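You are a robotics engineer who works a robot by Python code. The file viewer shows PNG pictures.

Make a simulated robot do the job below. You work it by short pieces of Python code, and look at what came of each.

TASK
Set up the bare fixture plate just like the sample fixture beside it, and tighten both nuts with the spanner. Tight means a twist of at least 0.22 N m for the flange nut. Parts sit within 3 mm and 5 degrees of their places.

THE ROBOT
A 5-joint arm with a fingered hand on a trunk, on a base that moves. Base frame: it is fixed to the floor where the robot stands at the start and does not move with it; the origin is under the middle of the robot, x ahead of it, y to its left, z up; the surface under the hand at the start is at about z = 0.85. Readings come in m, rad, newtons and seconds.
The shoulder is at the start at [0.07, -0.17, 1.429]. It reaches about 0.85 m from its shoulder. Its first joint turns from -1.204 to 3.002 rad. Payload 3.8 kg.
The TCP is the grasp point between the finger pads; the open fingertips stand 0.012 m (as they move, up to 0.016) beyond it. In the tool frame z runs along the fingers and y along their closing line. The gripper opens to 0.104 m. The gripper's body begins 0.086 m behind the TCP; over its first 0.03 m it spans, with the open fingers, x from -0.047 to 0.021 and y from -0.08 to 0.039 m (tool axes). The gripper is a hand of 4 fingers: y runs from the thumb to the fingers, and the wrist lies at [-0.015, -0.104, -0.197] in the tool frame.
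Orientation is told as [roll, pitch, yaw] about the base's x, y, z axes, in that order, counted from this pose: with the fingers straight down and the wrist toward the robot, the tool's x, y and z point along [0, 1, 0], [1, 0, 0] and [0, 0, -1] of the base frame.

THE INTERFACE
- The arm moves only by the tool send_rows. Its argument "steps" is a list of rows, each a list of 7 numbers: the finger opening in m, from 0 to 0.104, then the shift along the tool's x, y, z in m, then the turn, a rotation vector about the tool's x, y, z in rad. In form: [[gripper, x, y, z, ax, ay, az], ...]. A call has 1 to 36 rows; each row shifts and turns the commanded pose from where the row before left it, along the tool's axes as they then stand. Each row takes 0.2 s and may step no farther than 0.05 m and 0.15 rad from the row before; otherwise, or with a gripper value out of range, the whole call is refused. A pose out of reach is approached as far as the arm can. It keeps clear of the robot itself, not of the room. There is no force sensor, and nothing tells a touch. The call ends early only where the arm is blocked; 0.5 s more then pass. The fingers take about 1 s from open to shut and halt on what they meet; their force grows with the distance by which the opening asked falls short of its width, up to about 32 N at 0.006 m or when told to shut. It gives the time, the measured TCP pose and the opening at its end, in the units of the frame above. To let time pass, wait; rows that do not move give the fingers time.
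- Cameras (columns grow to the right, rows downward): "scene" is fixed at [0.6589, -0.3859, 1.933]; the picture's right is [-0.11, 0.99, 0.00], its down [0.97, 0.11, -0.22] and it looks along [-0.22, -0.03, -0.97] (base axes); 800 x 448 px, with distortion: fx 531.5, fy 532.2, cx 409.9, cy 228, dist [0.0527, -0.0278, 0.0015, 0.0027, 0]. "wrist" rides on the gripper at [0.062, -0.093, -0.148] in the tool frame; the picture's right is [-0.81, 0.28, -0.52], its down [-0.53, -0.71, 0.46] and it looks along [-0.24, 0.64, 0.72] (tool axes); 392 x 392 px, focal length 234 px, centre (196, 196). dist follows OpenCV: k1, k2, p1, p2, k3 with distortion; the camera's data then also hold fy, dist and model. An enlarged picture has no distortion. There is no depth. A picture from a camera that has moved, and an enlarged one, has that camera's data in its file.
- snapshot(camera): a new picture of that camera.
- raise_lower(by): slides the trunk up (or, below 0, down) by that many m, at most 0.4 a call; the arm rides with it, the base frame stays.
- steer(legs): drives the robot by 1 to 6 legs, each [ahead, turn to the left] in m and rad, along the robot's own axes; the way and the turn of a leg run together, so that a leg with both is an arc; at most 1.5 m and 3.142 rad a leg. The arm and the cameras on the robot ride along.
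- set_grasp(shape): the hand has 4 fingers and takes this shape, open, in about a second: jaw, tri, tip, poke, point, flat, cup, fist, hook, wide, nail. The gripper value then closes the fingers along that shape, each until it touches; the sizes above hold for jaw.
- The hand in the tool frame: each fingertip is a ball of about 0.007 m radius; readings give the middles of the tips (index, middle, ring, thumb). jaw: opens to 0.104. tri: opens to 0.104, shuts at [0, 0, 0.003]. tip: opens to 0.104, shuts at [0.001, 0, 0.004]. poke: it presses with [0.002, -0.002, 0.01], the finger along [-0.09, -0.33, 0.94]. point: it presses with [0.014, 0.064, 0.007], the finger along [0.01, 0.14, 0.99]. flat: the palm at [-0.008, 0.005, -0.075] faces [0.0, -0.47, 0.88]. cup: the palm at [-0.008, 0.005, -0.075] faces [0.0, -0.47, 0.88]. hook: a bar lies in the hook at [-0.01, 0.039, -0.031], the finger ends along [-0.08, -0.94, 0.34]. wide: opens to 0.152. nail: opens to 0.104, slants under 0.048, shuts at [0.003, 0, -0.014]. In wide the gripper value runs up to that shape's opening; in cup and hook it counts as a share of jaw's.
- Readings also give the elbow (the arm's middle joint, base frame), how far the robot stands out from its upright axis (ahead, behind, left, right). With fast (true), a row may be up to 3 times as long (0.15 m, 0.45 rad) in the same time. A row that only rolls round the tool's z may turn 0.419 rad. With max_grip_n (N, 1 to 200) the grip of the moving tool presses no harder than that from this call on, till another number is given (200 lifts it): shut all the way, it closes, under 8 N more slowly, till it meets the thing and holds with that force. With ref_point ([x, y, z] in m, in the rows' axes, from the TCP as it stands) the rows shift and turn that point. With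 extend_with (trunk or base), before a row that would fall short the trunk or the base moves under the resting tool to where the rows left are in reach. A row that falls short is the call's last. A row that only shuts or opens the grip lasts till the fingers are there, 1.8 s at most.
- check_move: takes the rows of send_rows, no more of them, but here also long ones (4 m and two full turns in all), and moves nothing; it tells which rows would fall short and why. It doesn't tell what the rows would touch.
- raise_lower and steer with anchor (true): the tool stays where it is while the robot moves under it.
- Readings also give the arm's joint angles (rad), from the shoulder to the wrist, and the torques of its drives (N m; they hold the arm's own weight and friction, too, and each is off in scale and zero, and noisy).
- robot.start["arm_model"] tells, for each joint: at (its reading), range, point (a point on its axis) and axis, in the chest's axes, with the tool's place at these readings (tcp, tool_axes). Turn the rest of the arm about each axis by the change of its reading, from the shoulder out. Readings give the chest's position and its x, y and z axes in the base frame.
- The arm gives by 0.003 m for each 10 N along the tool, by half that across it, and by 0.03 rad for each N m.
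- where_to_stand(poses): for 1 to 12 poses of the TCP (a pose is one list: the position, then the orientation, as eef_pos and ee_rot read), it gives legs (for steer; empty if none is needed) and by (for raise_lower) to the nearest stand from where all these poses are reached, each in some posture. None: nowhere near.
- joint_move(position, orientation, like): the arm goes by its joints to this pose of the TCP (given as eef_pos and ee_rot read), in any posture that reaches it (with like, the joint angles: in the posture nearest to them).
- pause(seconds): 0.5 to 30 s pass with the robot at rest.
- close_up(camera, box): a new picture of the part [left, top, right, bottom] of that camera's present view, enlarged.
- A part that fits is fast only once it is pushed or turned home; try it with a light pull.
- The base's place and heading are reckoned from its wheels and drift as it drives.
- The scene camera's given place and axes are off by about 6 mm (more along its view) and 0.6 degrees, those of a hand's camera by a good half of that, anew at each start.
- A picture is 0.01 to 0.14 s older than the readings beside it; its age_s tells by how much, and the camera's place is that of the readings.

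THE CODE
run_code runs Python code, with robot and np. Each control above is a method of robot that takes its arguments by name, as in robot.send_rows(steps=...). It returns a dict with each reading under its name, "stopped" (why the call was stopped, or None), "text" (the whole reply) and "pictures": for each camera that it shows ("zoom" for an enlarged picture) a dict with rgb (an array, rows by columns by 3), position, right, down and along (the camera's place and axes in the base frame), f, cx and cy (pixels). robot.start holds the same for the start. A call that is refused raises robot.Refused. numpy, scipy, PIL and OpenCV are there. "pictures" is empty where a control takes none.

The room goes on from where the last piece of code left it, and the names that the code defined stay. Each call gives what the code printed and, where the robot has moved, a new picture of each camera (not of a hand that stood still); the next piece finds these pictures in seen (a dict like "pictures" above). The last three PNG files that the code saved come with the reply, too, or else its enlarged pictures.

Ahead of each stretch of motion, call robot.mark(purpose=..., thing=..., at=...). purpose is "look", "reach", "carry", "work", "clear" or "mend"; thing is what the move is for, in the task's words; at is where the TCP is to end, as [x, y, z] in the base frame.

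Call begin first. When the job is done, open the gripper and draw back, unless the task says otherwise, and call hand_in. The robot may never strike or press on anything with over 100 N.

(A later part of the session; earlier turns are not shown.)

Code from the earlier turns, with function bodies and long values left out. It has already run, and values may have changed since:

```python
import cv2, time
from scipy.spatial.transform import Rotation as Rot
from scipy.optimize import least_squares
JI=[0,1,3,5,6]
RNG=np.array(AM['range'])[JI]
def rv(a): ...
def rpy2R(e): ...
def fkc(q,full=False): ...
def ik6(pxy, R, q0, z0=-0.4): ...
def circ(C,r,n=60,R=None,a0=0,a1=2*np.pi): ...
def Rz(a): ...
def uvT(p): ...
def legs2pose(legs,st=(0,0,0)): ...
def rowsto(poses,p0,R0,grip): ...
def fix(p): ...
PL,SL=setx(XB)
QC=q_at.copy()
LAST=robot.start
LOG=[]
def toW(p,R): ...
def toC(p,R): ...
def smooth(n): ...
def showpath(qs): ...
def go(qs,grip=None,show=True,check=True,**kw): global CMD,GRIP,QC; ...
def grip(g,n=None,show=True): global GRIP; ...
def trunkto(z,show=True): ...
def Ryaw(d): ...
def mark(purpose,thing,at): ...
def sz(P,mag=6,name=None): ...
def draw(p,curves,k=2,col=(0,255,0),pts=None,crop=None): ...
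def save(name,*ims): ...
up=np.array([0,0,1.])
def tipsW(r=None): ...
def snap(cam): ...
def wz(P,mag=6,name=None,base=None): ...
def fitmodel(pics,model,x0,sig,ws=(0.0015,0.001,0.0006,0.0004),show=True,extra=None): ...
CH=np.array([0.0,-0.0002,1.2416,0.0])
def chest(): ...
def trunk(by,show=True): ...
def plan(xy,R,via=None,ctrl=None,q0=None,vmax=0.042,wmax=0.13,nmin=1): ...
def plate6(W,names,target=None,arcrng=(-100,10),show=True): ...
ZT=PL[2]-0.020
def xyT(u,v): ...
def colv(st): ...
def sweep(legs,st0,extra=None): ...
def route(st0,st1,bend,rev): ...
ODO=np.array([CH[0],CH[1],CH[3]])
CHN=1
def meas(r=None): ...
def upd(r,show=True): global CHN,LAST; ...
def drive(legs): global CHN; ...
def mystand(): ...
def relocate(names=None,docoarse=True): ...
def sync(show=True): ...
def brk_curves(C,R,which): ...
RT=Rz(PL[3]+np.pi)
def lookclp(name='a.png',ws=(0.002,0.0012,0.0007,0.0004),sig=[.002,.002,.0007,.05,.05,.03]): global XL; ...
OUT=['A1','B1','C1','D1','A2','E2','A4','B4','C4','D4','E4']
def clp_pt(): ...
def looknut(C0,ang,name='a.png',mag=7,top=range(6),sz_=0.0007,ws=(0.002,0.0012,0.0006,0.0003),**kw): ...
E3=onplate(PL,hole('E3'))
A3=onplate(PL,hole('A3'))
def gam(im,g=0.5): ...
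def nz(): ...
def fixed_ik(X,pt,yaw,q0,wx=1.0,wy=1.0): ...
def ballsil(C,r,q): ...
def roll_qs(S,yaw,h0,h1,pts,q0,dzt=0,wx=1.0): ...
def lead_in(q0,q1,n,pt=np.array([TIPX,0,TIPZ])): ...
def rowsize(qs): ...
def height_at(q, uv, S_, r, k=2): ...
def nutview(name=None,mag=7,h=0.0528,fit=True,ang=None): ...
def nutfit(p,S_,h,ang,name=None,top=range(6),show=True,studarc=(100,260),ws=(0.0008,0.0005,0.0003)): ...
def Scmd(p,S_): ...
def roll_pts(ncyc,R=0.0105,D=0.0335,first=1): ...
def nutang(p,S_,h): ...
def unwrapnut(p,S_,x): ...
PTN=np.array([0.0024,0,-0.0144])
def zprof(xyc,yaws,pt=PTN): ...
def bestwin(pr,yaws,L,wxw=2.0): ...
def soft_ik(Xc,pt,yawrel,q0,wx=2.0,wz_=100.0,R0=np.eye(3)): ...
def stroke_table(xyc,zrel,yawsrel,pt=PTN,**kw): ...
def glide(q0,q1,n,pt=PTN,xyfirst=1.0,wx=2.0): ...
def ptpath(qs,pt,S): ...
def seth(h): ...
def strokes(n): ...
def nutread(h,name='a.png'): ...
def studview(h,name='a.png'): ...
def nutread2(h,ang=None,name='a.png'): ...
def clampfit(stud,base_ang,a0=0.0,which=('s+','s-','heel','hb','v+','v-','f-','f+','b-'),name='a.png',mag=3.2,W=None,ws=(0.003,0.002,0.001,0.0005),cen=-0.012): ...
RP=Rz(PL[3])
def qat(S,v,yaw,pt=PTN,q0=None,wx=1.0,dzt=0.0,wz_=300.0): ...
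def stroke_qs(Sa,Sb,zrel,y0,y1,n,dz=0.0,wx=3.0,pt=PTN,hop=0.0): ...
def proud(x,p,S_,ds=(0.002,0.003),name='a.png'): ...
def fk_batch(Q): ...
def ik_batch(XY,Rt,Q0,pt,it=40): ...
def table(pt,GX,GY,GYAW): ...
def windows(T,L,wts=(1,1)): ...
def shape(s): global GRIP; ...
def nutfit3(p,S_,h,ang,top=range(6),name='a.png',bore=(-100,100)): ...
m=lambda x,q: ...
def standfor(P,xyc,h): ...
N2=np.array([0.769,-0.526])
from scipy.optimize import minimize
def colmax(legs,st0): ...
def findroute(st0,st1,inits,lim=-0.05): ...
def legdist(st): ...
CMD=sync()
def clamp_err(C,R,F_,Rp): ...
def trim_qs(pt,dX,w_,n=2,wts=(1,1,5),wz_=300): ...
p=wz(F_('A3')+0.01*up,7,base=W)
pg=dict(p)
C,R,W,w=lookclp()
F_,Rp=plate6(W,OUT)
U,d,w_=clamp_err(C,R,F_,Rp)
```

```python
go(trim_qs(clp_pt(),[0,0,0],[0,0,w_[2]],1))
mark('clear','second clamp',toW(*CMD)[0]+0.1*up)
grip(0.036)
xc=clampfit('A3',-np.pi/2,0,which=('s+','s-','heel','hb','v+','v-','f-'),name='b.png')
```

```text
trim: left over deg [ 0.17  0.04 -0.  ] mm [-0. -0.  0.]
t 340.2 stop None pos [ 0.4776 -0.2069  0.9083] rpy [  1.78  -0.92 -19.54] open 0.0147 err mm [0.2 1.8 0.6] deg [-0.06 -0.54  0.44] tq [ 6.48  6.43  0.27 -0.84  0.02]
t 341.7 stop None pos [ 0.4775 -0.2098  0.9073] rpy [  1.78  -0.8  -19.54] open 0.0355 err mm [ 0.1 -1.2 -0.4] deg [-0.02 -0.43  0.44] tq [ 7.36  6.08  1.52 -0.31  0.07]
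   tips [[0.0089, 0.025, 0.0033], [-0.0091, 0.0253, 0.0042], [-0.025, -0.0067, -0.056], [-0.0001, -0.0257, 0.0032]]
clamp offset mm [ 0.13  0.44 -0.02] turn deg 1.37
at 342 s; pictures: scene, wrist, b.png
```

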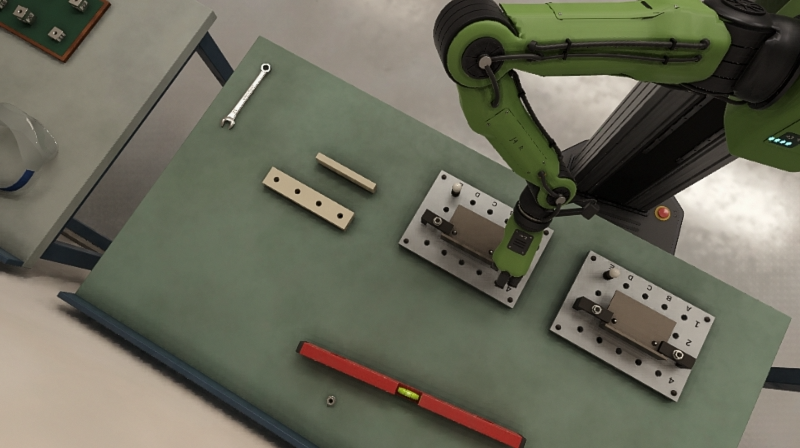

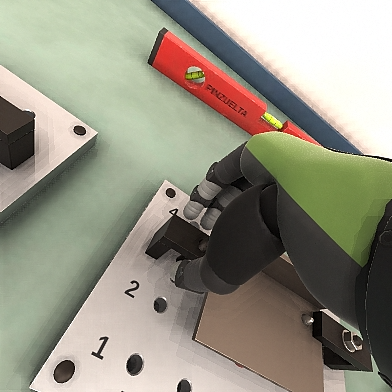

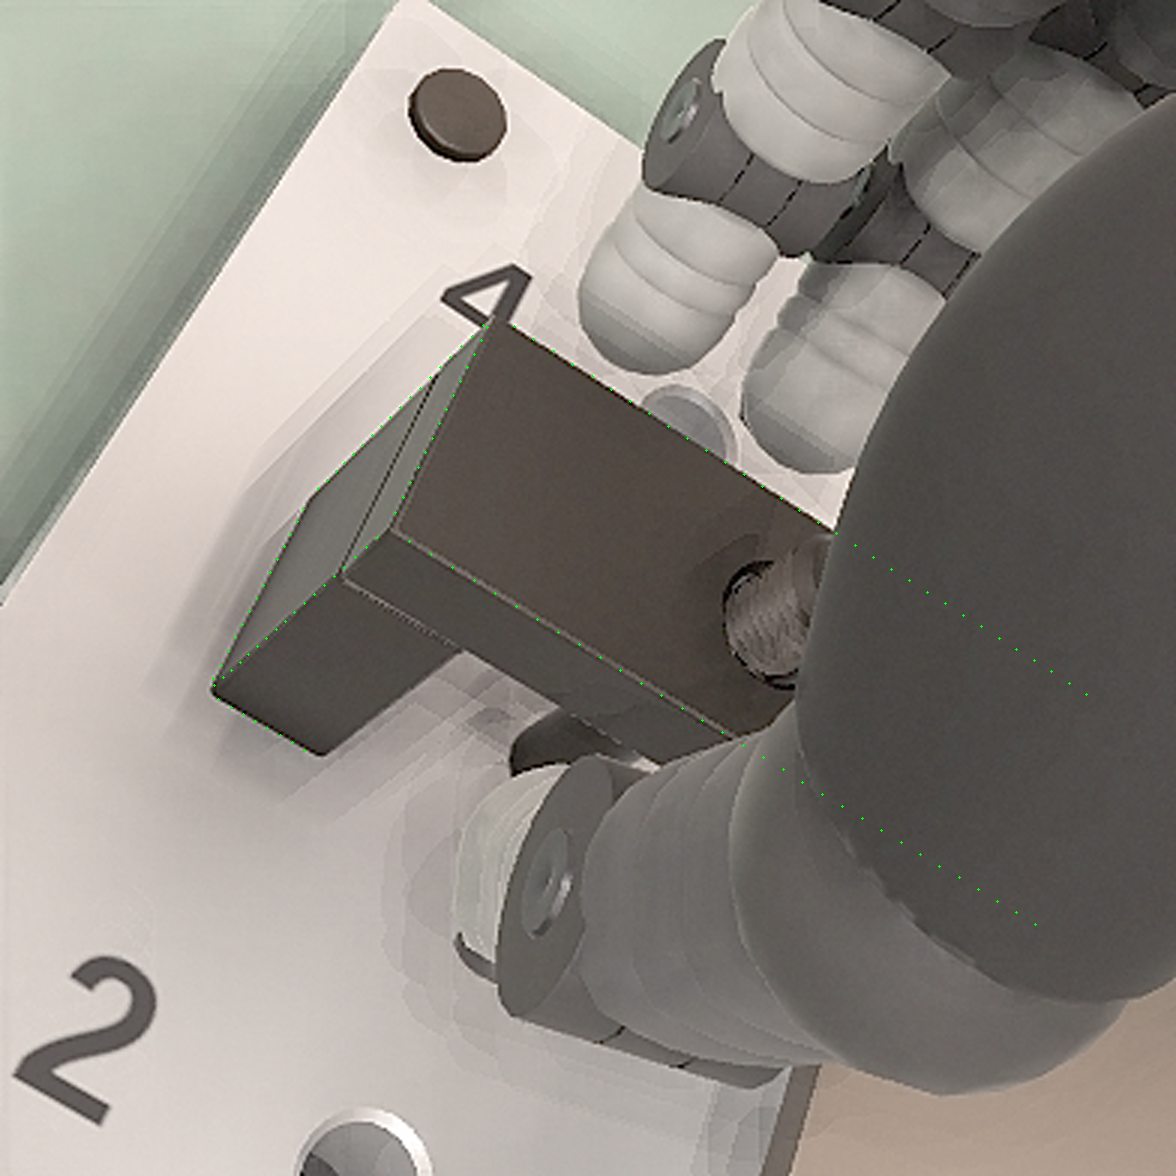

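```python
GX=np.arange(0.14,0.66,0.01); GY=np.arange(-0.76,-0.10,0.01); GYAW=np.arange(-30,141,10)
PRING=np.array([0.0024+0.076,0,-0.0095])
TR=table(PRING,GX,GY,GYAW)
CW={L:windows(TR,L,wts=(1.3,1)) for L in (40,50,60,70)}
def lookup(P,st):
    p=Rz(-st[2])[:2,:2]@(np.array(P[:2])-st[:2]); i=int(round((p[0]-GX[0])/0.01)); j=int(round((p[1]-GY[0])/0.01))
    return (i*len(GY)+j) if 0<=i<len(GX) and 0<=j<len(GY) else None
def nutcost(P,st,L,azr):
    k=lookup(P,st)
    if k is None: return 99,0
    c=CW[L][k]; az=GYAW[:len(c)]+np.degrees(st[2])-90; ok=np.zeros(len(c),bool)
    for a,b in azr: ok|=(az>=a)&(az+L<=b)
    zmin=np.array([TR[2][k,j:j+L//10+1].min() for j in range(len(c))]); zmax=np.array([TR[2][k,j:j+L//10+1].max() for j in range(len(c))]); ok&=(zmin>-0.52)&(zmax<-0.18)
    c=np.where(ok,c,99); j=c.argmin(); return c[j],az[j]
AZE=[(-160,-3)]; AZA=[(-40,55),(80,200)]
cand=[]
for h in range(-30,70,3):
    for u in np.arange(-0.6,0.3,0.02):
        for v in np.arange(-0.5,-0.04,0.02):
            st=np.r_[xyT(u,v)[:2],np.radians(h)]
            if legdist(st)<0.29: continue
            if lookup(E3,st) is None and lookup(A3,st) is None: continue
            if colv(st)>-0.045: continue
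            cand.append((h,u,v,st))
print(len(cand))
for L in (40,50,60):
    rs=[]
    for h,u,v,st in cand:
        a=nutcost(E3,st,L,AZE); b=nutcost(A3,st,L,AZA); rs.append((max(a[0],b[0]),h,u,v,*a,*b))
    rs=np.array(rs); print('L',L)
    for h0 in range(-30,70,12):
        m=rs[(rs[:,1]>=h0)&(rs[:,1]<h0+12)]
        if len(m): print('  both',m[m[:,0].argmin()].round(2).tolist(),' E only',m[m[:,4].argmin()][1:6].round(2).tolist(),' A only',m[m[:,6].argmin()][[1,2,3,6,7]].round(2).tolist())
```

```text
17694
L 40
  both [99.0, -30.0, -0.02, -0.18, 99.0, -150.0, 99.0, 0.0]  E only [-30.0, 0.14, -0.1, 1.18, -150.0]  A only [-30.0, -0.02, -0.18, 99.0, 0.0]
  both [2.42, -9.0, 0.28, -0.26, 2.42, -49.0, 2.26, -19.0]  E only [-15.0, 0.26, -0.24, 2.02, -45.0]  A only [-9.0, 0.26, -0.26, 1.67, -19.0]
  both [2.32, -3.0, 0.24, -0.32, 2.32, -43.0, 2.31, -23.0]  E only [-3.0, -0.08, -0.24, 2.26, -113.0]  A only [3.0, 0.22, -0.34, 1.51, -17.0]
  both [3.48, 12.0, 0.2, -0.36, 3.48, -48.0, 3.13, -28.0]  E only [15.0, -0.22, -0.24, 2.26, -95.0]  A only [9.0, 0.16, -0.36, 1.51, -11.0]
  both [3.9, 27.0, 0.06, -0.44, 3.9, -43.0, 2.97, -13.0]  E only [27.0, -0.24, -0.22, 1.18, -93.0]  A only [18.0, 0.08, -0.38, 1.51, -2.0]
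  both [4.72, 30.0, 0.06, -0.44, 4.72, -50.0, 2.42, -10.0]  E only [30.0, -0.26, -0.22, 1.18, -90.0]  A only [30.0, -0.04, -0.4, 1.56, 10.0]
  both [6.42, 45.0, -0.06, -0.46, 6.42, -45.0, 3.26, -5.0]  E only [42.0, -0.34, -0.22, 2.49, -78.0]  A only [42.0, -0.12, -0.42, 1.69, 12.0]
  both [8.1, 54.0, -0.18, -0.46, 8.1, -46.0, 8.09, -36.0]  E only [54.0, -0.42, -0.2, 3.53, -66.0]  A only [54.0, -0.2, -0.44, 2.09, 14.0]
  both [9.94, 66.0, -0.4, -0.38, 9.94, -44.0, 9.09, -34.0]  E only [66.0, -0.48, -0.24, 6.28, -54.0]  A only [66.0, -0.22, -0.44, 2.44, 6.0]
L 50
  both [99.0, -30.0, -0.02, -0.18, 99.0, -150.0, 99.0, 0.0]  E only [-30.0, 0.14, -0.1, 4.0, -150.0]  A only [-30.0, -0.02, -0.18, 99.0, 0.0]
  both [3.98, -9.0, 0.28, -0.28, 3.98, -59.0, 2.44, -29.0]  E only [-15.0, 0.26, -0.24, 3.68, -55.0]  A only [-9.0, 0.28, -0.26, 2.41, -29.0]
  both [3.74, -3.0, 0.24, -0.32, 3.74, -53.0, 2.44, -23.0]  E only [-3.0, 0.24, -0.32, 3.74, -53.0]  A only [0.0, 0.2, -0.3, 2.41, -20.0]
  both [5.04, 9.0, 0.2, -0.36, 5.04, -61.0, 3.92, -31.0]  E only [12.0, 0.22, -0.36, 3.9, -58.0]  A only [9.0, 0.2, -0.4, 2.27, -21.0]
  both [5.39, 27.0, 0.06, -0.44, 5.39, -53.0, 4.66, -23.0]  E only [27.0, -0.24, -0.22, 4.0, -93.0]  A only [18.0, 0.04, -0.34, 2.41, -2.0]
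  both [6.49, 30.0, 0.06, -0.44, 6.49, -60.0, 4.11, -20.0]  E only [30.0, -0.26, -0.22, 4.0, -90.0]  A only [33.0, -0.06, -0.42, 2.45, 3.0]
  both [8.45, 45.0, -0.06, -0.46, 8.45, -55.0, 5.06, -15.0]  E only [42.0, -0.34, -0.22, 5.74, -78.0]  A only [42.0, -0.12, -0.42, 3.25, 2.0]
  both [10.75, 54.0, -0.18, -0.44, 10.75, -56.0, 4.98, -6.0]  E only [54.0, -0.42, -0.2, 6.22, -66.0]  A only [54.0, -0.2, -0.44, 3.43, 4.0]
  both [12.15, 66.0, -0.48, -0.24, 8.44, -54.0, 12.15, -34.0]  E only [66.0, -0.48, -0.24, 8.44, -54.0]  A only [66.0, -0.22, -0.44, 3.9, -4.0]
L 60
  both [99.0, -30.0, -0.02, -0.18, 99.0, -150.0, 99.0, 0.0]  E only [-21.0, 0.24, -0.22, 7.21, -71.0]  A only [-30.0, -0.02, -0.18, 99.0, 0.0]
  both [5.61, -9.0, 0.28, -0.28, 5.61, -69.0, 4.17, -39.0]  E only [-15.0, 0.26, -0.26, 5.45, -65.0]  A only [-9.0, 0.28, -0.28, 4.17, -39.0]
  both [5.33, -3.0, 0.24, -0.32, 5.33, -63.0, 3.94, -33.0]  E only [-3.0, 0.24, -0.32, 5.33, -63.0]  A only [-6.0, 0.28, -0.3, 3.6, -36.0]
  both [6.73, 12.0, 0.18, -0.38, 6.73, -68.0, 5.73, -38.0]  E only [12.0, 0.22, -0.36, 5.39, -68.0]  A only [12.0, 0.12, -0.38, 3.48, -18.0]
  both [7.24, 27.0, 0.06, -0.44, 7.24, -63.0, 6.49, -33.0]  E only [27.0, 0.1, -0.42, 6.57, -63.0]  A only [24.0, 0.0, -0.38, 3.6, -6.0]
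  both [8.26, 30.0, 0.06, -0.44, 8.26, -70.0, 6.05, -30.0]  E only [30.0, -0.26, -0.22, 7.87, -90.0]  A only [33.0, -0.06, -0.42, 4.07, -7.0]
  both [10.38, 42.0, -0.06, -0.46, 10.38, -68.0, 4.99, -18.0]  E only [42.0, -0.34, -0.22, 8.7, -78.0]  A only [42.0, -0.06, -0.46, 4.99, -18.0]
  both [99.0, 54.0, -0.6, -0.5, 99.0, -66.0, 99.0, 0.0]  E only [54.0, -0.42, -0.2, 9.14, -66.0]  A only [54.0, -0.2, -0.44, 4.99, -6.0]
  both [99.0, 66.0, -0.6, -0.5, 99.0, -54.0, 99.0, -54.0]  E only [66.0, -0.6, -0.5, 99.0, -54.0]  A only [66.0, -0.22, -0.44, 5.39, -14.0]
at 342 s; pictures: none, as the robot has not moved
```

```python
SR=standfor(A3,np.array([0.428,-0.328]),61); print(SR,uvT(SR),colv(SR),legdist(SR))
legs=findroute(mystand(),SR,[[[-0.02,1.4],[-0.5,0.01],[-0.02,-0.15]],[[-0.1,1.5],[-0.45,-0.3]]],lim=-0.05); legs=[[round(a,4),round(b,4)] for a,b in legs]; print(legs); tr=sweep(legs,mystand()); print(min(legdist(t) for t in tr))
# arm path at the new stand
Rh=Rz(-SR[2])[:2,:2]; n2c=Rh@(N2-SR[:2]); Rn=Ryaw(45.2-61); print(n2c)
pa,Ra=fkc(QC); q=QC
for s_ in np.linspace(0,1,9):
    q,z,e=ik6(pa[:2]+(n2c-(Rn@PTN)[:2]-pa[:2])*s_,rv(Rot.from_matrix(Rn@Ra.T).as_rotvec()*s_)@Ra,q); print(round(s_,2),round(z,3),round(e,5),q.round(2))
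```

```text
[-0.0232 -0.4294  1.0647] [-0.4028 -0.1788] -0.057103341119649986 0.29542397444669155
[[0.047, 1.4498], [-0.6566, -0.0727], [0.0001, -0.1003]]
column v max -0.050, leg dist min 0.359, end [-0.0232 -0.4294] 60.99921001791015
0.2735131925355761
[ 0.2996 -0.7397]
0.0 -0.355 0.0 [-0.95  2.02  2.4  -0.9   2.15]
0.12 -0.398 0.0 [-0.93  1.73  2.22 -0.73  1.86]
0.25 -0.435 0.0 [-0.92  1.56  2.03 -0.54  1.71]
0.38 -0.46 0.0 [-0.92  1.48  1.83 -0.36  1.64]
0.5 -0.471 0.0 [-0.92  1.46  1.64 -0.18  1.63]
0.62 -0.469 0.0 [-0.92  1.46  1.45 -0.01  1.64]
0.75 -0.454 0.0 [-0.92  1.48  1.26  0.17  1.68]
0.88 -0.423 0.0 [-0.93  1.52  1.05  0.37  1.73]
1.0 -0.368 0.0 [-0.94  1.57  0.8   0.61  1.79]
at 342 s; pictures: none, as the robot has not moved
```

```python
def along(legs,st0):
    st=np.array(st0,float); v=[]
    for d,a in legs:
        for s_ in np.linspace(0,1,9)[1:]: x=legs2pose([[d*s_,a*s_]],st); v.append((colv(x),legdist(x)))
        st=x
    return np.array(v)
def findroute(st0,st1,inits,lim=-0.05,ld=0.29):
    best=None
    for x0 in inits:
        x0=np.array(x0,float).ravel()
        cost=lambda x:(np.sqrt(x[0::2]**2+1e-6)*1.0+np.sqrt(x[1::2]**2+1e-6)*0.25).sum()
        cons=[dict(type='eq',fun=lambda x:legs2pose(x.reshape(-1,2),st0)-st1),dict(type='ineq',fun=lambda x:(lambda v:np.r_[lim-v[:,0],v[:,1]-ld])(along(x.reshape(-1,2),st0)))]
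        s=minimize(cost,x0,constraints=cons,method='SLSQP',options=dict(maxiter=300))
        if s.success and (best is None or s.fun+0.05*len(x0)<best[0]): best=(s.fun+0.05*len(x0),s.x.reshape(-1,2))
    legs=[[round(float(a),4),round(float(b),4)] for a,b in best[1]]; v=along(legs,st0); print(legs,'col',v[:,0].max().round(3),'leg',v[:,1].min().round(3)); return legs
legs=findroute(mystand(),SR,[[[-0.02,1.4],[-0.5,0.01],[-0.02,-0.15]],[[-0.05,1.5],[-0.55,-0.25]]],lim=-0.052,ld=0.292)
trunk(0.175)
mark('reach','second flange nut',np.r_[N2,0.8426])
drive(legs); CMD=sync()
F_=relocate(OUT)
print(toC(A3,np.eye(3))[0])
```

```text
Traceback (most recent call last):
  File "code200", line 17, in <module>
    legs=findroute(mystand(),SR,[[[-0.02,1.4],[-0.5,0.01],[-0.02,-0.15]],[[-0.05,1.5],[-0.55,-0.25]]],lim=-0.052,ld=0.292)
  File "code200", line 16, in findroute
    legs=[[round(float(a),4),round(float(b),4)] for a,b in best[1]]; v=along(legs,st0); print(legs,'col',v[:,0].max().round(3),'leg',v[:,1].min().round(3)); return legs
                                                           ~~~~^^^
TypeError: 'NoneType' object is not subscriptable
at 342 s; pictures: none, as the robot has not moved
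```

```python
for bend in (0,0.15,0.3,0.5,-0.15):
    l=route(mystand(),SR,bend,True); v=along(l,mystand()); print(bend,np.round(l,3).tolist(),'col',v[:,0].max().round(3),'leg',v[:,1].min().round(3))
for d0 in (0.04,0.08,0.12):
    s=least_squares(lambda x:(legs2pose([[-d0,x[0]],[x[1],x[2]]],mystand())-SR)*100,[1.4,-0.55,-0.15]); x=s.x; l=[[-d0,x[0]],[x[1],x[2]]]; v=along(l,mystand()); print(np.round(l,3).tolist(),s.cost,'col',v[:,0].max().round(3),'leg',v[:,1].min().round(3))
```

```text
0 [[0.0, 1.457], [-0.624, 0.0], [0.0, -0.18]] col -0.037 leg 0.295
0.15 [[0.0, 1.382], [-0.624, 0.15], [0.0, -0.255]] col -0.025 leg 0.295
0.3 [[0.0, 1.307], [-0.626, 0.3], [0.0, -0.33]] col -0.013 leg 0.295
0.5 [[0.0, 1.207], [-0.63, 0.5], [0.0, -0.43]] col 0.0 leg 0.295
-0.15 [[0.0, 1.532], [-0.624, -0.15], [0.0, -0.105]] col -0.048 leg 0.295
[[-0.04, 1.705], [-0.6, -0.428]] 2.8118577188053643e-28 col -0.035 leg 0.295
[[-0.08, 1.771], [-0.572, -0.495]] 6.317050217590134e-28 col -0.034 leg 0.295
[[-0.12, 1.836], [-0.544, -0.56]] 2.5518571763130875e-28 col -0.033 leg 0.295
at 342 s; pictures: none, as the robot has not moved
```

```python
s=least_squares(lambda x:(legs2pose([[0,x[0]],[x[1],x[2]]],mystand())-SR)*100,[1.6,-0.6,-0.3]); x=s.x; legs=[[0.0,float(x[0])],[float(x[1]),float(x[2])]]; v=along(legs,mystand()); print(legs,v[:,0].max(),v[:,1].min())
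if v[:,0].max()>-0.044:
    legs=route(mystand(),SR,-0.17,True); v=along(legs,mystand()); print(legs,v[:,0].max())
trunk(0.175)
mark('reach','second flange nut',np.r_[N2,0.8426])
drive(legs); CMD=sync()
F_=relocate(OUT)
print(toC(A3,np.eye(3))[0])
```

```text
[[0.0, 1.6376918269246712], [-0.6271755813775794, -0.36087803913617156]] -0.03553634703220465 0.2954239744466899
[[0.0, 1.542252807356581], [-0.624529594605305, -0.17], [0.0, -0.09543901956808165]] -0.04759407446026148
t 344.3 stop None pos [ 0.4778 -0.2101  1.0812] rpy [  1.83  -0.69 -19.54] open 0.0355 err mm [ 0.4 -1.4 -1.5] deg [ 0.07 -0.34  0.44] tq [ 7.68  6.65  1.79 -0.39  0.13]
t 352.5 stop None pos [ 0.4187 -0.2472  1.0833] rpy [ 1.83 -0.92 53.42] open 0.0355 err mm [0.3 1.4 0.6] deg [ 0.53 -0.17  0.24] tq [ 7.33  5.83  1.43 -0.27  0.01]
sync d mm [ 2.41  1.14 -1.  ] deg [ 0.003 -0.491  0.294] [1. 1. 1.]
coarse (np.float64(1053.2135728570058), array([0.   , 0.003, 0.   ]), np.float64(-2.0816681711721685e-17))
plate6 mm/mrad [ 2.46 -0.48  0.13  0.02  0.06  4.94] ['A1', 'B1', 'C1', 'D1', 'A2'] rms 0.14
plate6 mm/mrad [0.01 0.01 0.12 0.06 0.02 0.27] ['A1', 'B1', 'C1', 'D1', 'A2'] rms 0.09
true stand [-0.0264 -0.4295] 60.70125913511058 [-0.4042 -0.1817]
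[ 0.4314 -0.3285 -0.5681]
at 353 s; pictures: scene, wrist, 2094_zoom.png, 2095_zoom.png, 2096_zoom.png
```

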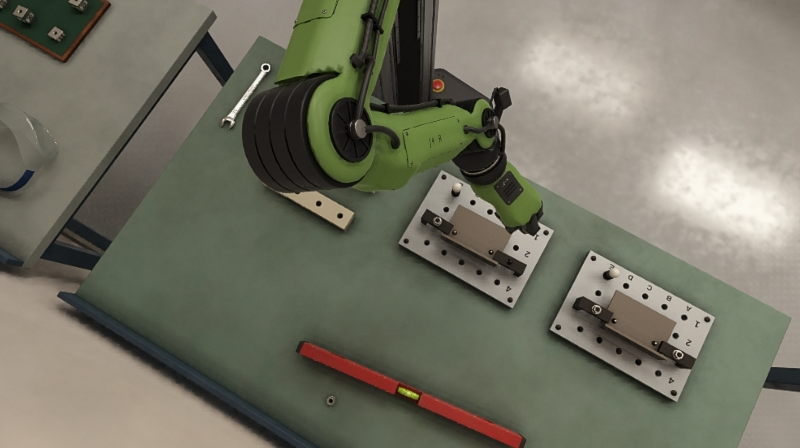

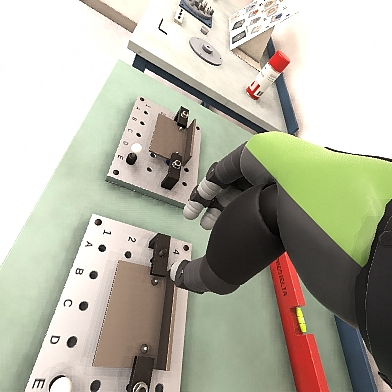

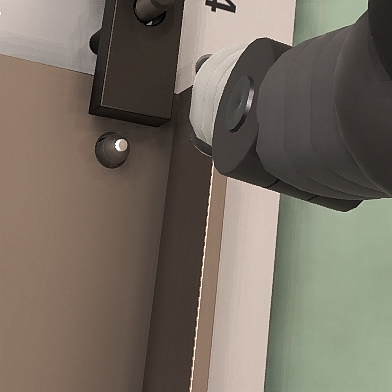

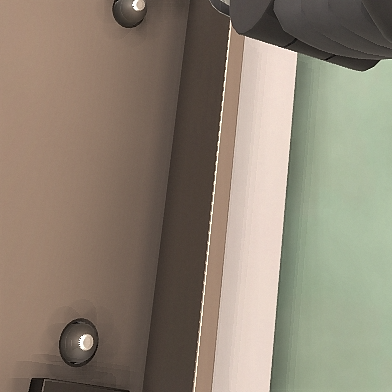

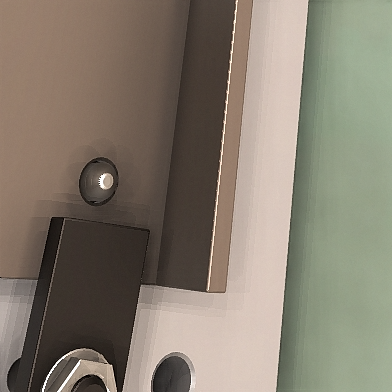

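```python
shape('nail')
Rn=Ryaw(45.2); qs=plan(N2-(Rn@PTN)[:2],Rn,vmax=0.045); showpath(qs[::3]+[qs[-1]])
go(qs,grip=list(np.maximum(0.027,np.linspace(0.104,-0.03,len(qs)))))
trunkto(0.8426+0.025)
x,w=looknut(np.r_[N2,ZT+0.0082],np.radians(15.2),'a.png',mag=5,ws=(0.003,0.002,0.0012,0.0006,0.0003))
```

```text
t 353.4 stop None pos [ 0.4166 -0.2502  1.0826] rpy [ 1.66 -0.92 53.13] open 0.0922 err mm [ 0.4 -1.8  0.9] deg [-0.   -0.07 -0.05] tq [ 7.25  6.36  1.56 -0.3   0.1 ]
   [ 0.426 -0.259  1.073] [ 1.6 -0.4 52.7] [-0.95  1.94  2.36 -0.86  2.07]
   [ 0.502 -0.318  1.006] [ 1.3 -0.3 51. ] [-0.93  1.57  2.04 -0.55  1.72]
   [ 0.612 -0.404  0.969] [ 0.7 -0.1 48.6] [-0.92  1.47  1.56 -0.1   1.64]
   [ 0.716 -0.485  1.011] [ 0.3 -0.  46.4] [-0.93  1.52  1.1   0.33  1.72]
   [ 0.771 -0.528  1.076] [-0.  -0.  45.2] [-0.95  1.59  0.79  0.62  1.81]
   [ 0.771 -0.528  1.076] [-0.  -0.  45.2] [-0.95  1.59  0.79  0.62  1.81]
Traceback (most recent call last):
  File "code203", line 4, in <module>
    go(qs,grip=list(np.maximum(0.027,np.linspace(0.104,-0.03,len(qs)))))
    ~~^^^^^^^^^^^^^^^^^^^^^^^^^^^^^^^^^^^^^^^^^^^^^^^^^^^^^^^^^^^^^^^^^^
  File "code19", line 46, in go
    if c.get('would fall short'): raise Exception(c['text'])
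                                  ^^^^^^^^^^^^^^^^^^^^^^^^^^
Exception: would fall short: row 1, 5, 6, 7, 8, 9, 10, 11, 12, 13 (row 1: the arm can't take that pose from this posture; short by 0.008 m and 0.0 rad; another posture of the arm reaches the last pose; with extend_with the robot looks for a place from which the rows are in reach)
fingertips at the last pose, as now bent (base frame): [[0.836, -0.453, 1.074], [0.802, -0.505, 1.122], [0.812, -0.518, 1.132], [0.759, -0.541, 1.074]]
at 354 s; pictures: scene, wrist
```

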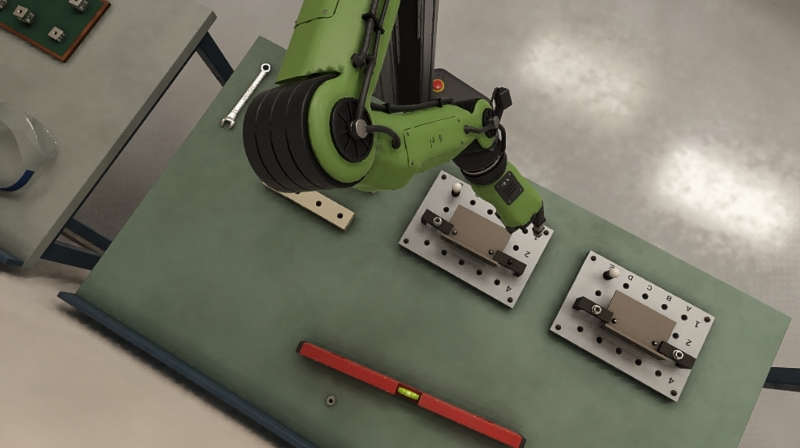

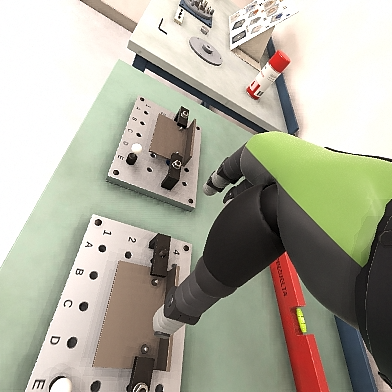

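```python
print(ODO,CHN,[ (l['chest position'],np.degrees(np.arctan2(l['chest axes'][0][1],l['chest axes'][0][0])).round(2),np.degrees(l['robot x, y, heading'][2]).round(2)) for l in LOG[-2:]])
c2=sync(); p0_,R0_=fkc(QC)
print('vs fk(QC)',((c2[0]-p0_)*1e3).round(2),np.degrees(Rot.from_matrix(c2[1]@R0_.T).as_rotvec()).round(2))
print(QC,np.array(LAST['joint angles'])[JI])
for nm,cm in (('sync',c2),('fk',fkc(QC))):
    print(nm,robot.check_move(steps=rowsto([fkc(q) for q in qs],*cm,0.05))['text'][:150])
```

```text
[-0.003  -0.4407  1.1142] 2 [([-0.0033, -0.4422, 1.4352], np.float64(63.84), np.float64(64.29)), ([-0.0028, -0.4393, 1.4351], np.float64(63.83), np.float64(64.29))]
sync d mm [-1.46 -0.43  1.11] deg [0.001 0.001 0.007] [1. 1. 1.]
vs fk(QC) [0.95 0.71 0.12] [ 0.   -0.49  0.3 ]
[-0.949   2.021   2.4003 -0.8959  2.1479] [-0.937  2.002  2.405 -0.895  2.124]
sync would fall short: row 5, 6, 7, 8, 9, 10, 11, 12, 13 (row 5: the arm can't take that pose from this posture; short by 0.05 m and 0.017 rad; another pos
fk every row is in reach
fingertips at the last pose, as now bent (base frame): [[0.837, -0.448, 1.073], [0.804, -0.501, 1.122], [0.814, -0.514, 1.131],
at 356 s; pictures: scene, wrist
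```

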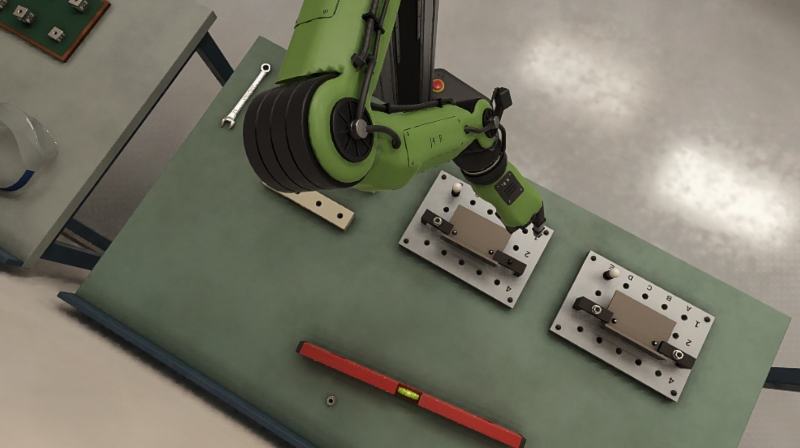

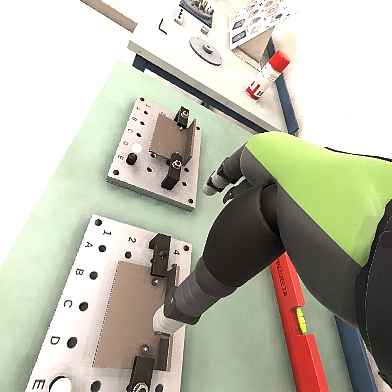

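```python
CMD=c2
for vm in (0.04,0.034,0.028):
    qs=plan(N2-(Rn@PTN)[:2],Rn,vmax=vm)
    t=robot.check_move(steps=rowsto([fkc(q) for q in qs],*CMD,0.05))['text']; print(vm,len(qs),t[:170])
```

```text
0.04 15 would fall short: row 6, 7, 8, 9, 10, 11, 12, 13, 14, 15 (row 6: the arm can't take that pose from this posture; short by 0.043 m and 0.017 rad; another posture of the ar
0.034 18 every row is in reach
fingertips at the last pose, as now bent (base frame): [[0.836, -0.451, 1.073], [0.802, -0.504, 1.122], [0.812, -0.517, 1.131], [0.759, -0.539, 1.07
0.028 21 every row is in reach
fingertips at the last pose, as now bent (base frame): [[0.836, -0.451, 1.073], [0.803, -0.504, 1.122], [0.813, -0.517, 1.131], [0.759, -0.539, 1.07
at 359 s; pictures: scene, wrist
```

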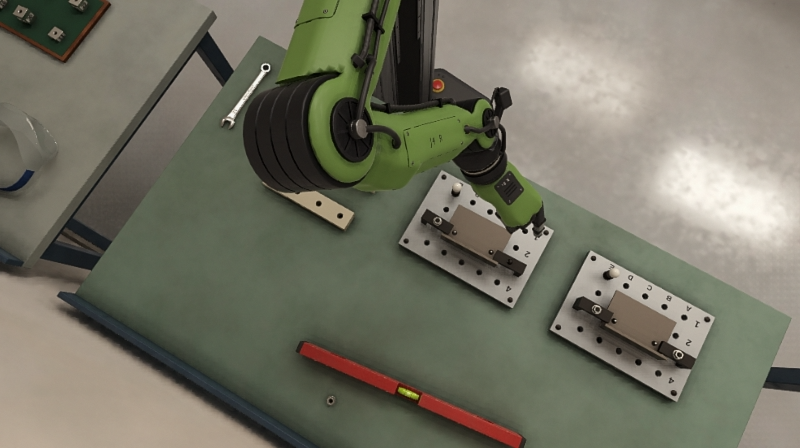

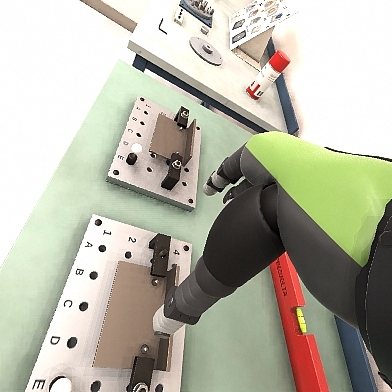

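```python
go(qs,grip=list(np.maximum(0.027,np.linspace(0.104,-0.06,len(qs)))))
trunkto(0.8426+0.025)
x,w=looknut(np.r_[N2,ZT+0.0082],np.radians(15.2),'a.png',mag=5,ws=(0.003,0.002,0.0012,0.0006,0.0003))
```

```text
t 362.3 stop None pos [ 0.4562 -0.2815  1.0423] rpy [ 1.38 -0.4  52.16] open 0.0713 err mm [-314.5  246.2  -33.9] deg [1.21 0.77 6.96] tq [ 5.64  7.42  1.99 -0.25  0.1 ]
t 364.3 stop the arm was blocked; the commanded pose is now the measured one pos [ 0.4617 -0.2741  0.9332] rpy [ 1.26 -2.98 52.03] open 0.0712 err mm [-309.   253.6   65.6] deg [ 3.07 -1.02  6.86] tq [4.71 6.59 2.06 0.11 0.  ]
fit [ 0.769  -0.526   0.858   0.2653] sd [0.002  0.002  0.0007 0.05  ] n 4 med 0.0
nut top in tool mm [-118.13   -4.16   26.52] angle 15.2 hand yaw 52.0
at 364 s; pictures: scene, wrist, a.png
```

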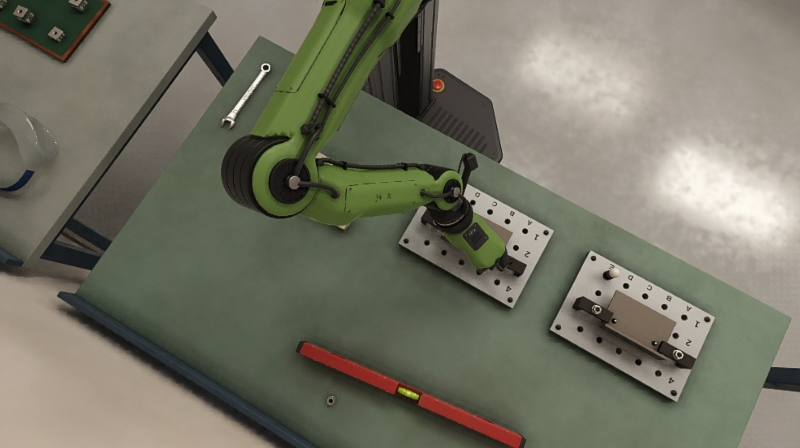

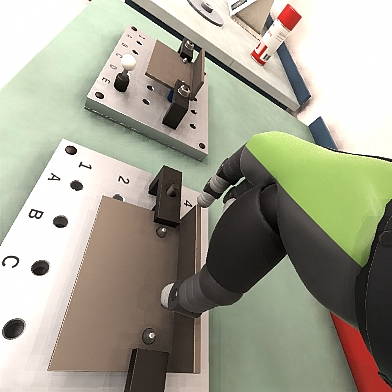

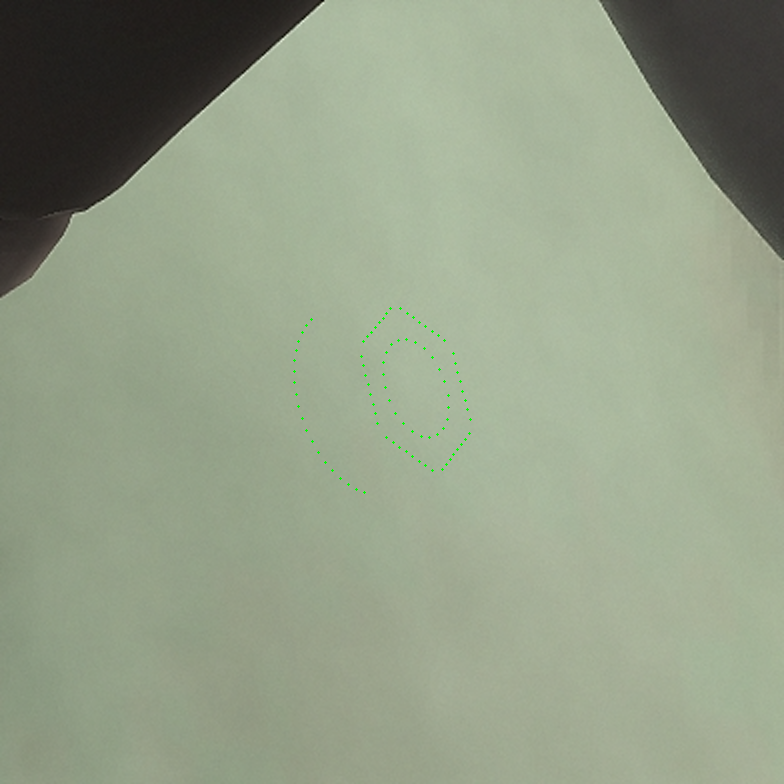

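```python
print(LOG[-2]['text'][:900]); print('-----'); print(LOG[-1]['text'][:1200])
print(CH)
pz=sz(PL[:3]+0.04*up,4,'a.png')
```

```text
time: 362.3
eef_pos: [0.4707, -0.2659, 1.0423]
ee_rot: [0.024, -0.007, 0.965]
opening: 0.0713
shape: nail
fingertips: [[-0.0001, 0.0336, 0.0038], [-0.009, -0.0028, -0.0487], [-0.0249, -0.0068, -0.0569], [0.0002, -0.0352, 0.0031]]
joint angles: [-0.932, 1.749, 0.0, 2.241, 0.0, -0.742, 1.883]
joint torques: [5.64, 7.42, 0.06, 1.99, -0.05, -0.25, 0.1]
elbow: [0.5096, -0.5391, 1.4482]
out of reach, approached as far as the arm can: row 5 (row 5: the arm can't take that pose from this posture; short by 0.027 m and 0.0 rad)
joints allow a turn about the tool's z of: [0.0, 0.0]
trunk travel left (down, up): [-0.888, 0.052]
robot x, y, heading: [-0.0039, -0.4394, 1.122]
stands out: [0.42, 0.272, 0.309, 0.577]
chest position: [-0.0031, -0.4388, 1.4351]
chest axes: [[0.441, 0.8975, -0.0003], [-0.8975, 0.441, -0.0001], [0.0, 0.0003, 1.0]]
-----
time: 364.3
eef_pos: [0.4765, -0.2577, 0.9332]
ee_rot: [0.022, -0.052, 0.963]
opening: 0.0712
shape: nail
fingertips: [[0.0009, 0.0442, 0.004], [-0.0093, -0.0029, -0.0469], [-0.0256, -0.0074, -0.0564], [0.0004, -0.044, 0.0027]]
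joint angles: [-0.883, 1.684, 0.0, 2.257, 0.0, -0.766, 1.815]
joint torques: [4.71, 6.59, 0.04, 2.06, -0.02, 0.11, 0.0]
elbow: [0.5061, -0.5558, 1.3228]
trunk travel left (down, up): [-0.773, 0.167]
robot x, y, heading: [-0.0038, -0.4392, 1.124]
stands out: [0.432, 0.272, 0.309, 0.58]
chest position: [0.0001, -0.4385, 1.3203]
chest axes: [[0.4401, 0.8979, -0.0019], [-0.8979, 0.4401, 0.0014], [0.0021, 0.0011, 1.0]]
stopped: the arm was blocked; the commanded pose is now the measured one
[-0.0264 -0.4295  1.2292  1.0594]
at 364 s; pictures: a.png
```

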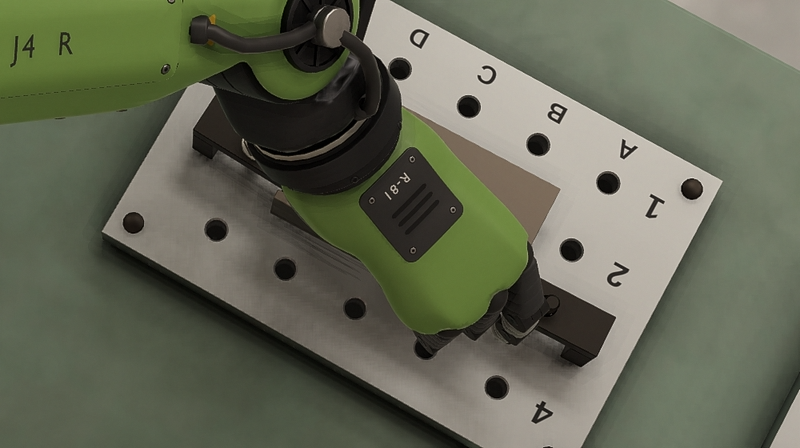

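```python
CH[2]=1.3203+0.0025
QC=np.array(LAST['joint angles'])[JI].copy(); CMD=fkc(QC); GRIP=0.0713
W=snap('wrist'); P,Rr=meas(); T_=tipsW(); print([((t-PL[:3])@RP*1e3).round(1) for t in T_])
pk=wz(T_[0],4,base=W); save('a.png',cv2.resize(gam(pk['rgb'],0.7),None,fx=2,fy=2,interpolation=cv2.INTER_CUBIC))
mark('mend','bracket',P+0.11*up)
trunk(0.115)
print(LAST['text'][-420:])
```

```text
[array([25.2, 64.3, 61.7]), array([ 23.6,  13.4, 109.9]), array([ 38.3,   4.4, 118.8]), array([  3.4, -21.1,  58.4])]
t 366.2 stop None pos [ 0.4596 -0.2772  1.0506] rpy [ 1.43 -2.23 52.26] open 0.071 err mm [-0.6 -1.8 -2.8] deg [-0.64  0.63  0.28] tq [ 5.78  7.88  2.06 -0.22  0.13]
7]]
joint angles: [-0.897, 1.709, 0.0, 2.25, 0.0, -0.754, 1.838]
joint torques: [5.78, 7.88, 0.06, 2.06, -0.06, -0.22, 0.13]
elbow: [0.5047, -0.552, 1.4422]
trunk travel left (down, up): [-0.888, 0.052]
robot x, y, heading: [-0.004, -0.4394, 1.122]
stands out: [0.43, 0.272, 0.309, 0.579]
chest position: [-0.0028, -0.4403, 1.4363]
chest axes: [[0.441, 0.8975, -0.0001], [-0.8975, 0.441, 0.0005], [0.0005, -0.0001, 1.0]]
at 366 s; pictures: scene, wrist, a.png
```

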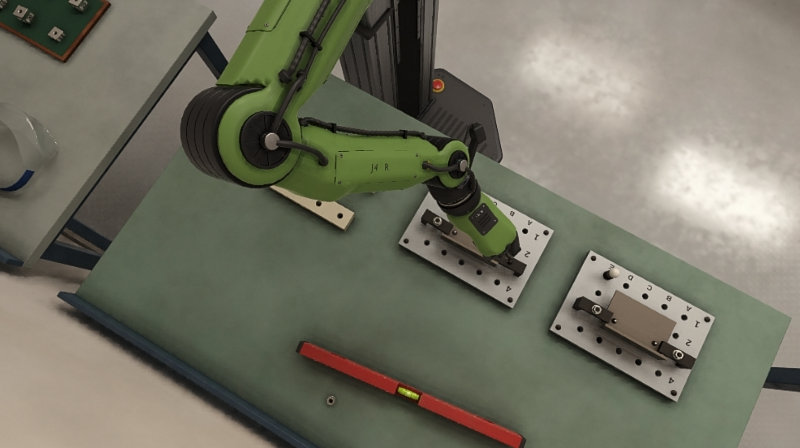

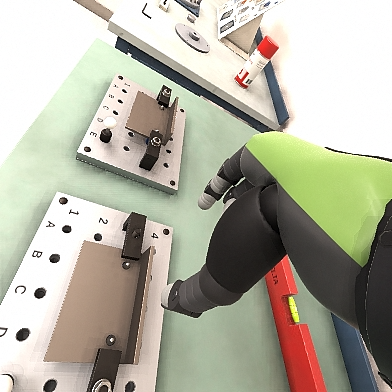

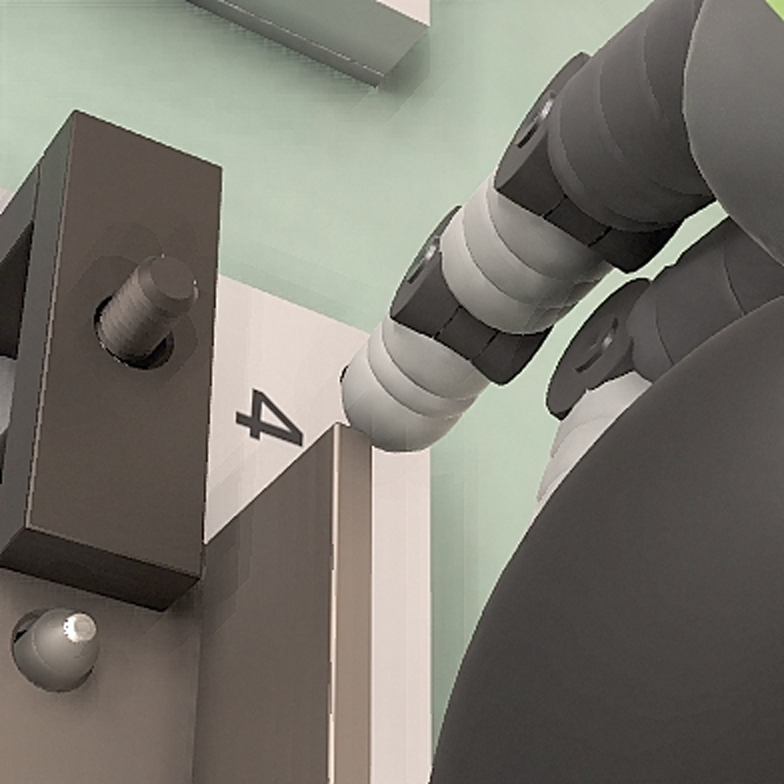

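```python
_upd=upd
def upd(r,show=True):
    r=_upd(r,show)
    if r.get('stopped') or 'out of reach' in r.get('text',''): raise Exception('MOVE ENDED SHORT: '+r['text'][-700:])
    return r
W=snap('wrist'); F_,Rp=plate6(W,OUT)
xc=clampfit('A3',-np.pi/2,0,which=('s+','s-','heel','nose','h'),name='b.png',W=W,cen=0)
Ct=F_([0,0,0.0304]); sb=wz(Ct,2.6,base=W); RTb=Rp@Rz(-PL[3])@RT
m=lambda x,q:brk_curves(x[:3],rv(x[3:6])@RTb,['front','e+','e-','wo','wi'])
x=fitmodel([sb],m,np.r_[Ct,0,0,0],[.002,.002,.001,.02,.02,.02],ws=(0.0012,0.0007,0.0004),show=False); print('bracket',((x[:3]-Ct)*1e3).round(2),np.degrees(x[3:]).round(2)); save('a.png',draw(sb,m(x,fix(sb)),k=3))
D=[]
for l in LOG:
    if 'eef_pos' in l and 'chest axes' in l:
        A=np.array(l['chest axes']); D.append((l['time'],A@(np.array(l['eef_pos'])-l['chest position']),A@rpy2R(l['ee_rot']),np.array(l['joint angles'])[JI]))
def normres(p_,R_,q0):
    s=least_squares(lambda q:(lambda a,b:np.r_[a-p_,0.22*Rot.from_matrix(b@R_.T).as_rotvec()])(*fkc(q)),q0); return s.x,s.fun
out=[]
for t,p_,R_,q in D:
    qq,f=normres(p_,R_,q); out.append((t,np.sign(f[2])*np.linalg.norm(f)*1e3,*qq,*(qq-q)))
out=np.array(out); print(len(out),'rms',out[:,1].std(),'mean dq',out[:,7:].mean(0))
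for a in range(0,len(out),8): print(out[a:a+8,0].mean().round(0),out[a:a+8,1].mean().round(1),out[a:a+8,2:7].mean(0).round(2))
print(out[-14:,:7].round(2))
```

```text
plate6 mm/mrad [ 0.45 -2.19  3.61  0.23  0.11  1.48] ['A1', 'B1', 'C1', 'D1', 'A2'] rms 0.22
clamp offset mm [-0.3   0.69 -0.74] turn deg 1.57
bracket [-0.94  0.2   2.05] [-1.42 -0.01  0.66]
170 rms 0.6516769654175965 mean dq [ 0.     -0.0014 -0.0012  0.0011 -0.001 ]
7.0 -0.3 [-0.89  1.8   1.67 -0.02  1.7 ]
21.0 0.0 [-0.87  1.88  1.49  0.2   1.75]
34.0 -0.1 [-0.8   2.32  2.15 -0.43  2.26]
47.0 -0.3 [-0.97  1.73  1.63  0.36  1.16]
59.0 0.1 [-0.93  1.83  1.62  0.11  1.6 ]
70.0 0.5 [-0.9   2.27  2.4  -0.8   2.17]
84.0 -0.3 [-0.95  1.79  1.6   0.04  1.67]
104.0 -0.1 [-0.87  2.02  1.48  1.34  0.69]
120.0 0.6 [-1.02  1.59  1.85  0.39  0.69]
132.0 -0.1 [-1.04  2.21  1.54  0.84  0.77]
145.0 0.4 [-0.92  1.47  0.31  1.12  1.66]
155.0 0.5 [-0.96  1.79  0.82  1.03  1.28]
164.0 0.1 [-0.97  2.24  1.75  0.73  0.85]
177.0 0.2 [-0.97  2.2   1.8   0.58  0.89]
201.0 -0.1 [-1.1   2.37  1.75  0.6   0.56]
238.0 -0.5 [-1.1   2.38  1.68  0.82  0.51]
273.0 -0.2 [-1.08  2.37  1.68  0.82  0.58]
290.0 0.4 [-1.02  2.23  1.76  0.68  0.78]
310.0 0.0 [-1.    1.82  1.82  0.41  0.87]
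328.0 -0.2 [-1.03  1.63  2.2  -0.62  1.63]
347.0 -0.1 [-0.93  1.96  2.38 -0.87  2.08]
365.0 0.1 [-0.89  1.7   2.25 -0.76  1.83]
[[332.8   -0.35  -1.01   2.15   2.42  -0.99   2.32]
 [334.4    0.22  -1.01   2.15   2.43  -1.01   2.32]
 [337.2   -0.82  -1.     2.14   2.43  -1.01   2.31]
 [338.2    0.08  -0.93   1.98   2.4   -0.87   2.09]
 [338.8    0.43  -0.94   1.99   2.39  -0.86   2.09]
 [339.7    0.45  -0.93   1.97   2.4   -0.87   2.08]
 [340.2    0.65  -0.94   2.01   2.4   -0.89   2.13]
 [341.7   -0.18  -0.94   2.     2.4   -0.89   2.12]
 [344.3   -0.52  -0.94   1.99   2.4   -0.89   2.11]
 [352.5   -0.63  -0.94   2.     2.41  -0.9    2.13]
 [353.4   -0.64  -0.94   1.99   2.41  -0.9    2.11]
 [362.3   -0.6   -0.93   1.75   2.24  -0.75   1.88]
 [364.3    1.26  -0.88   1.68   2.25  -0.76   1.81]
 [366.2   -1.16  -0.9    1.71   2.25  -0.76   1.84]]
at 366 s; pictures: b.png, a.png
```

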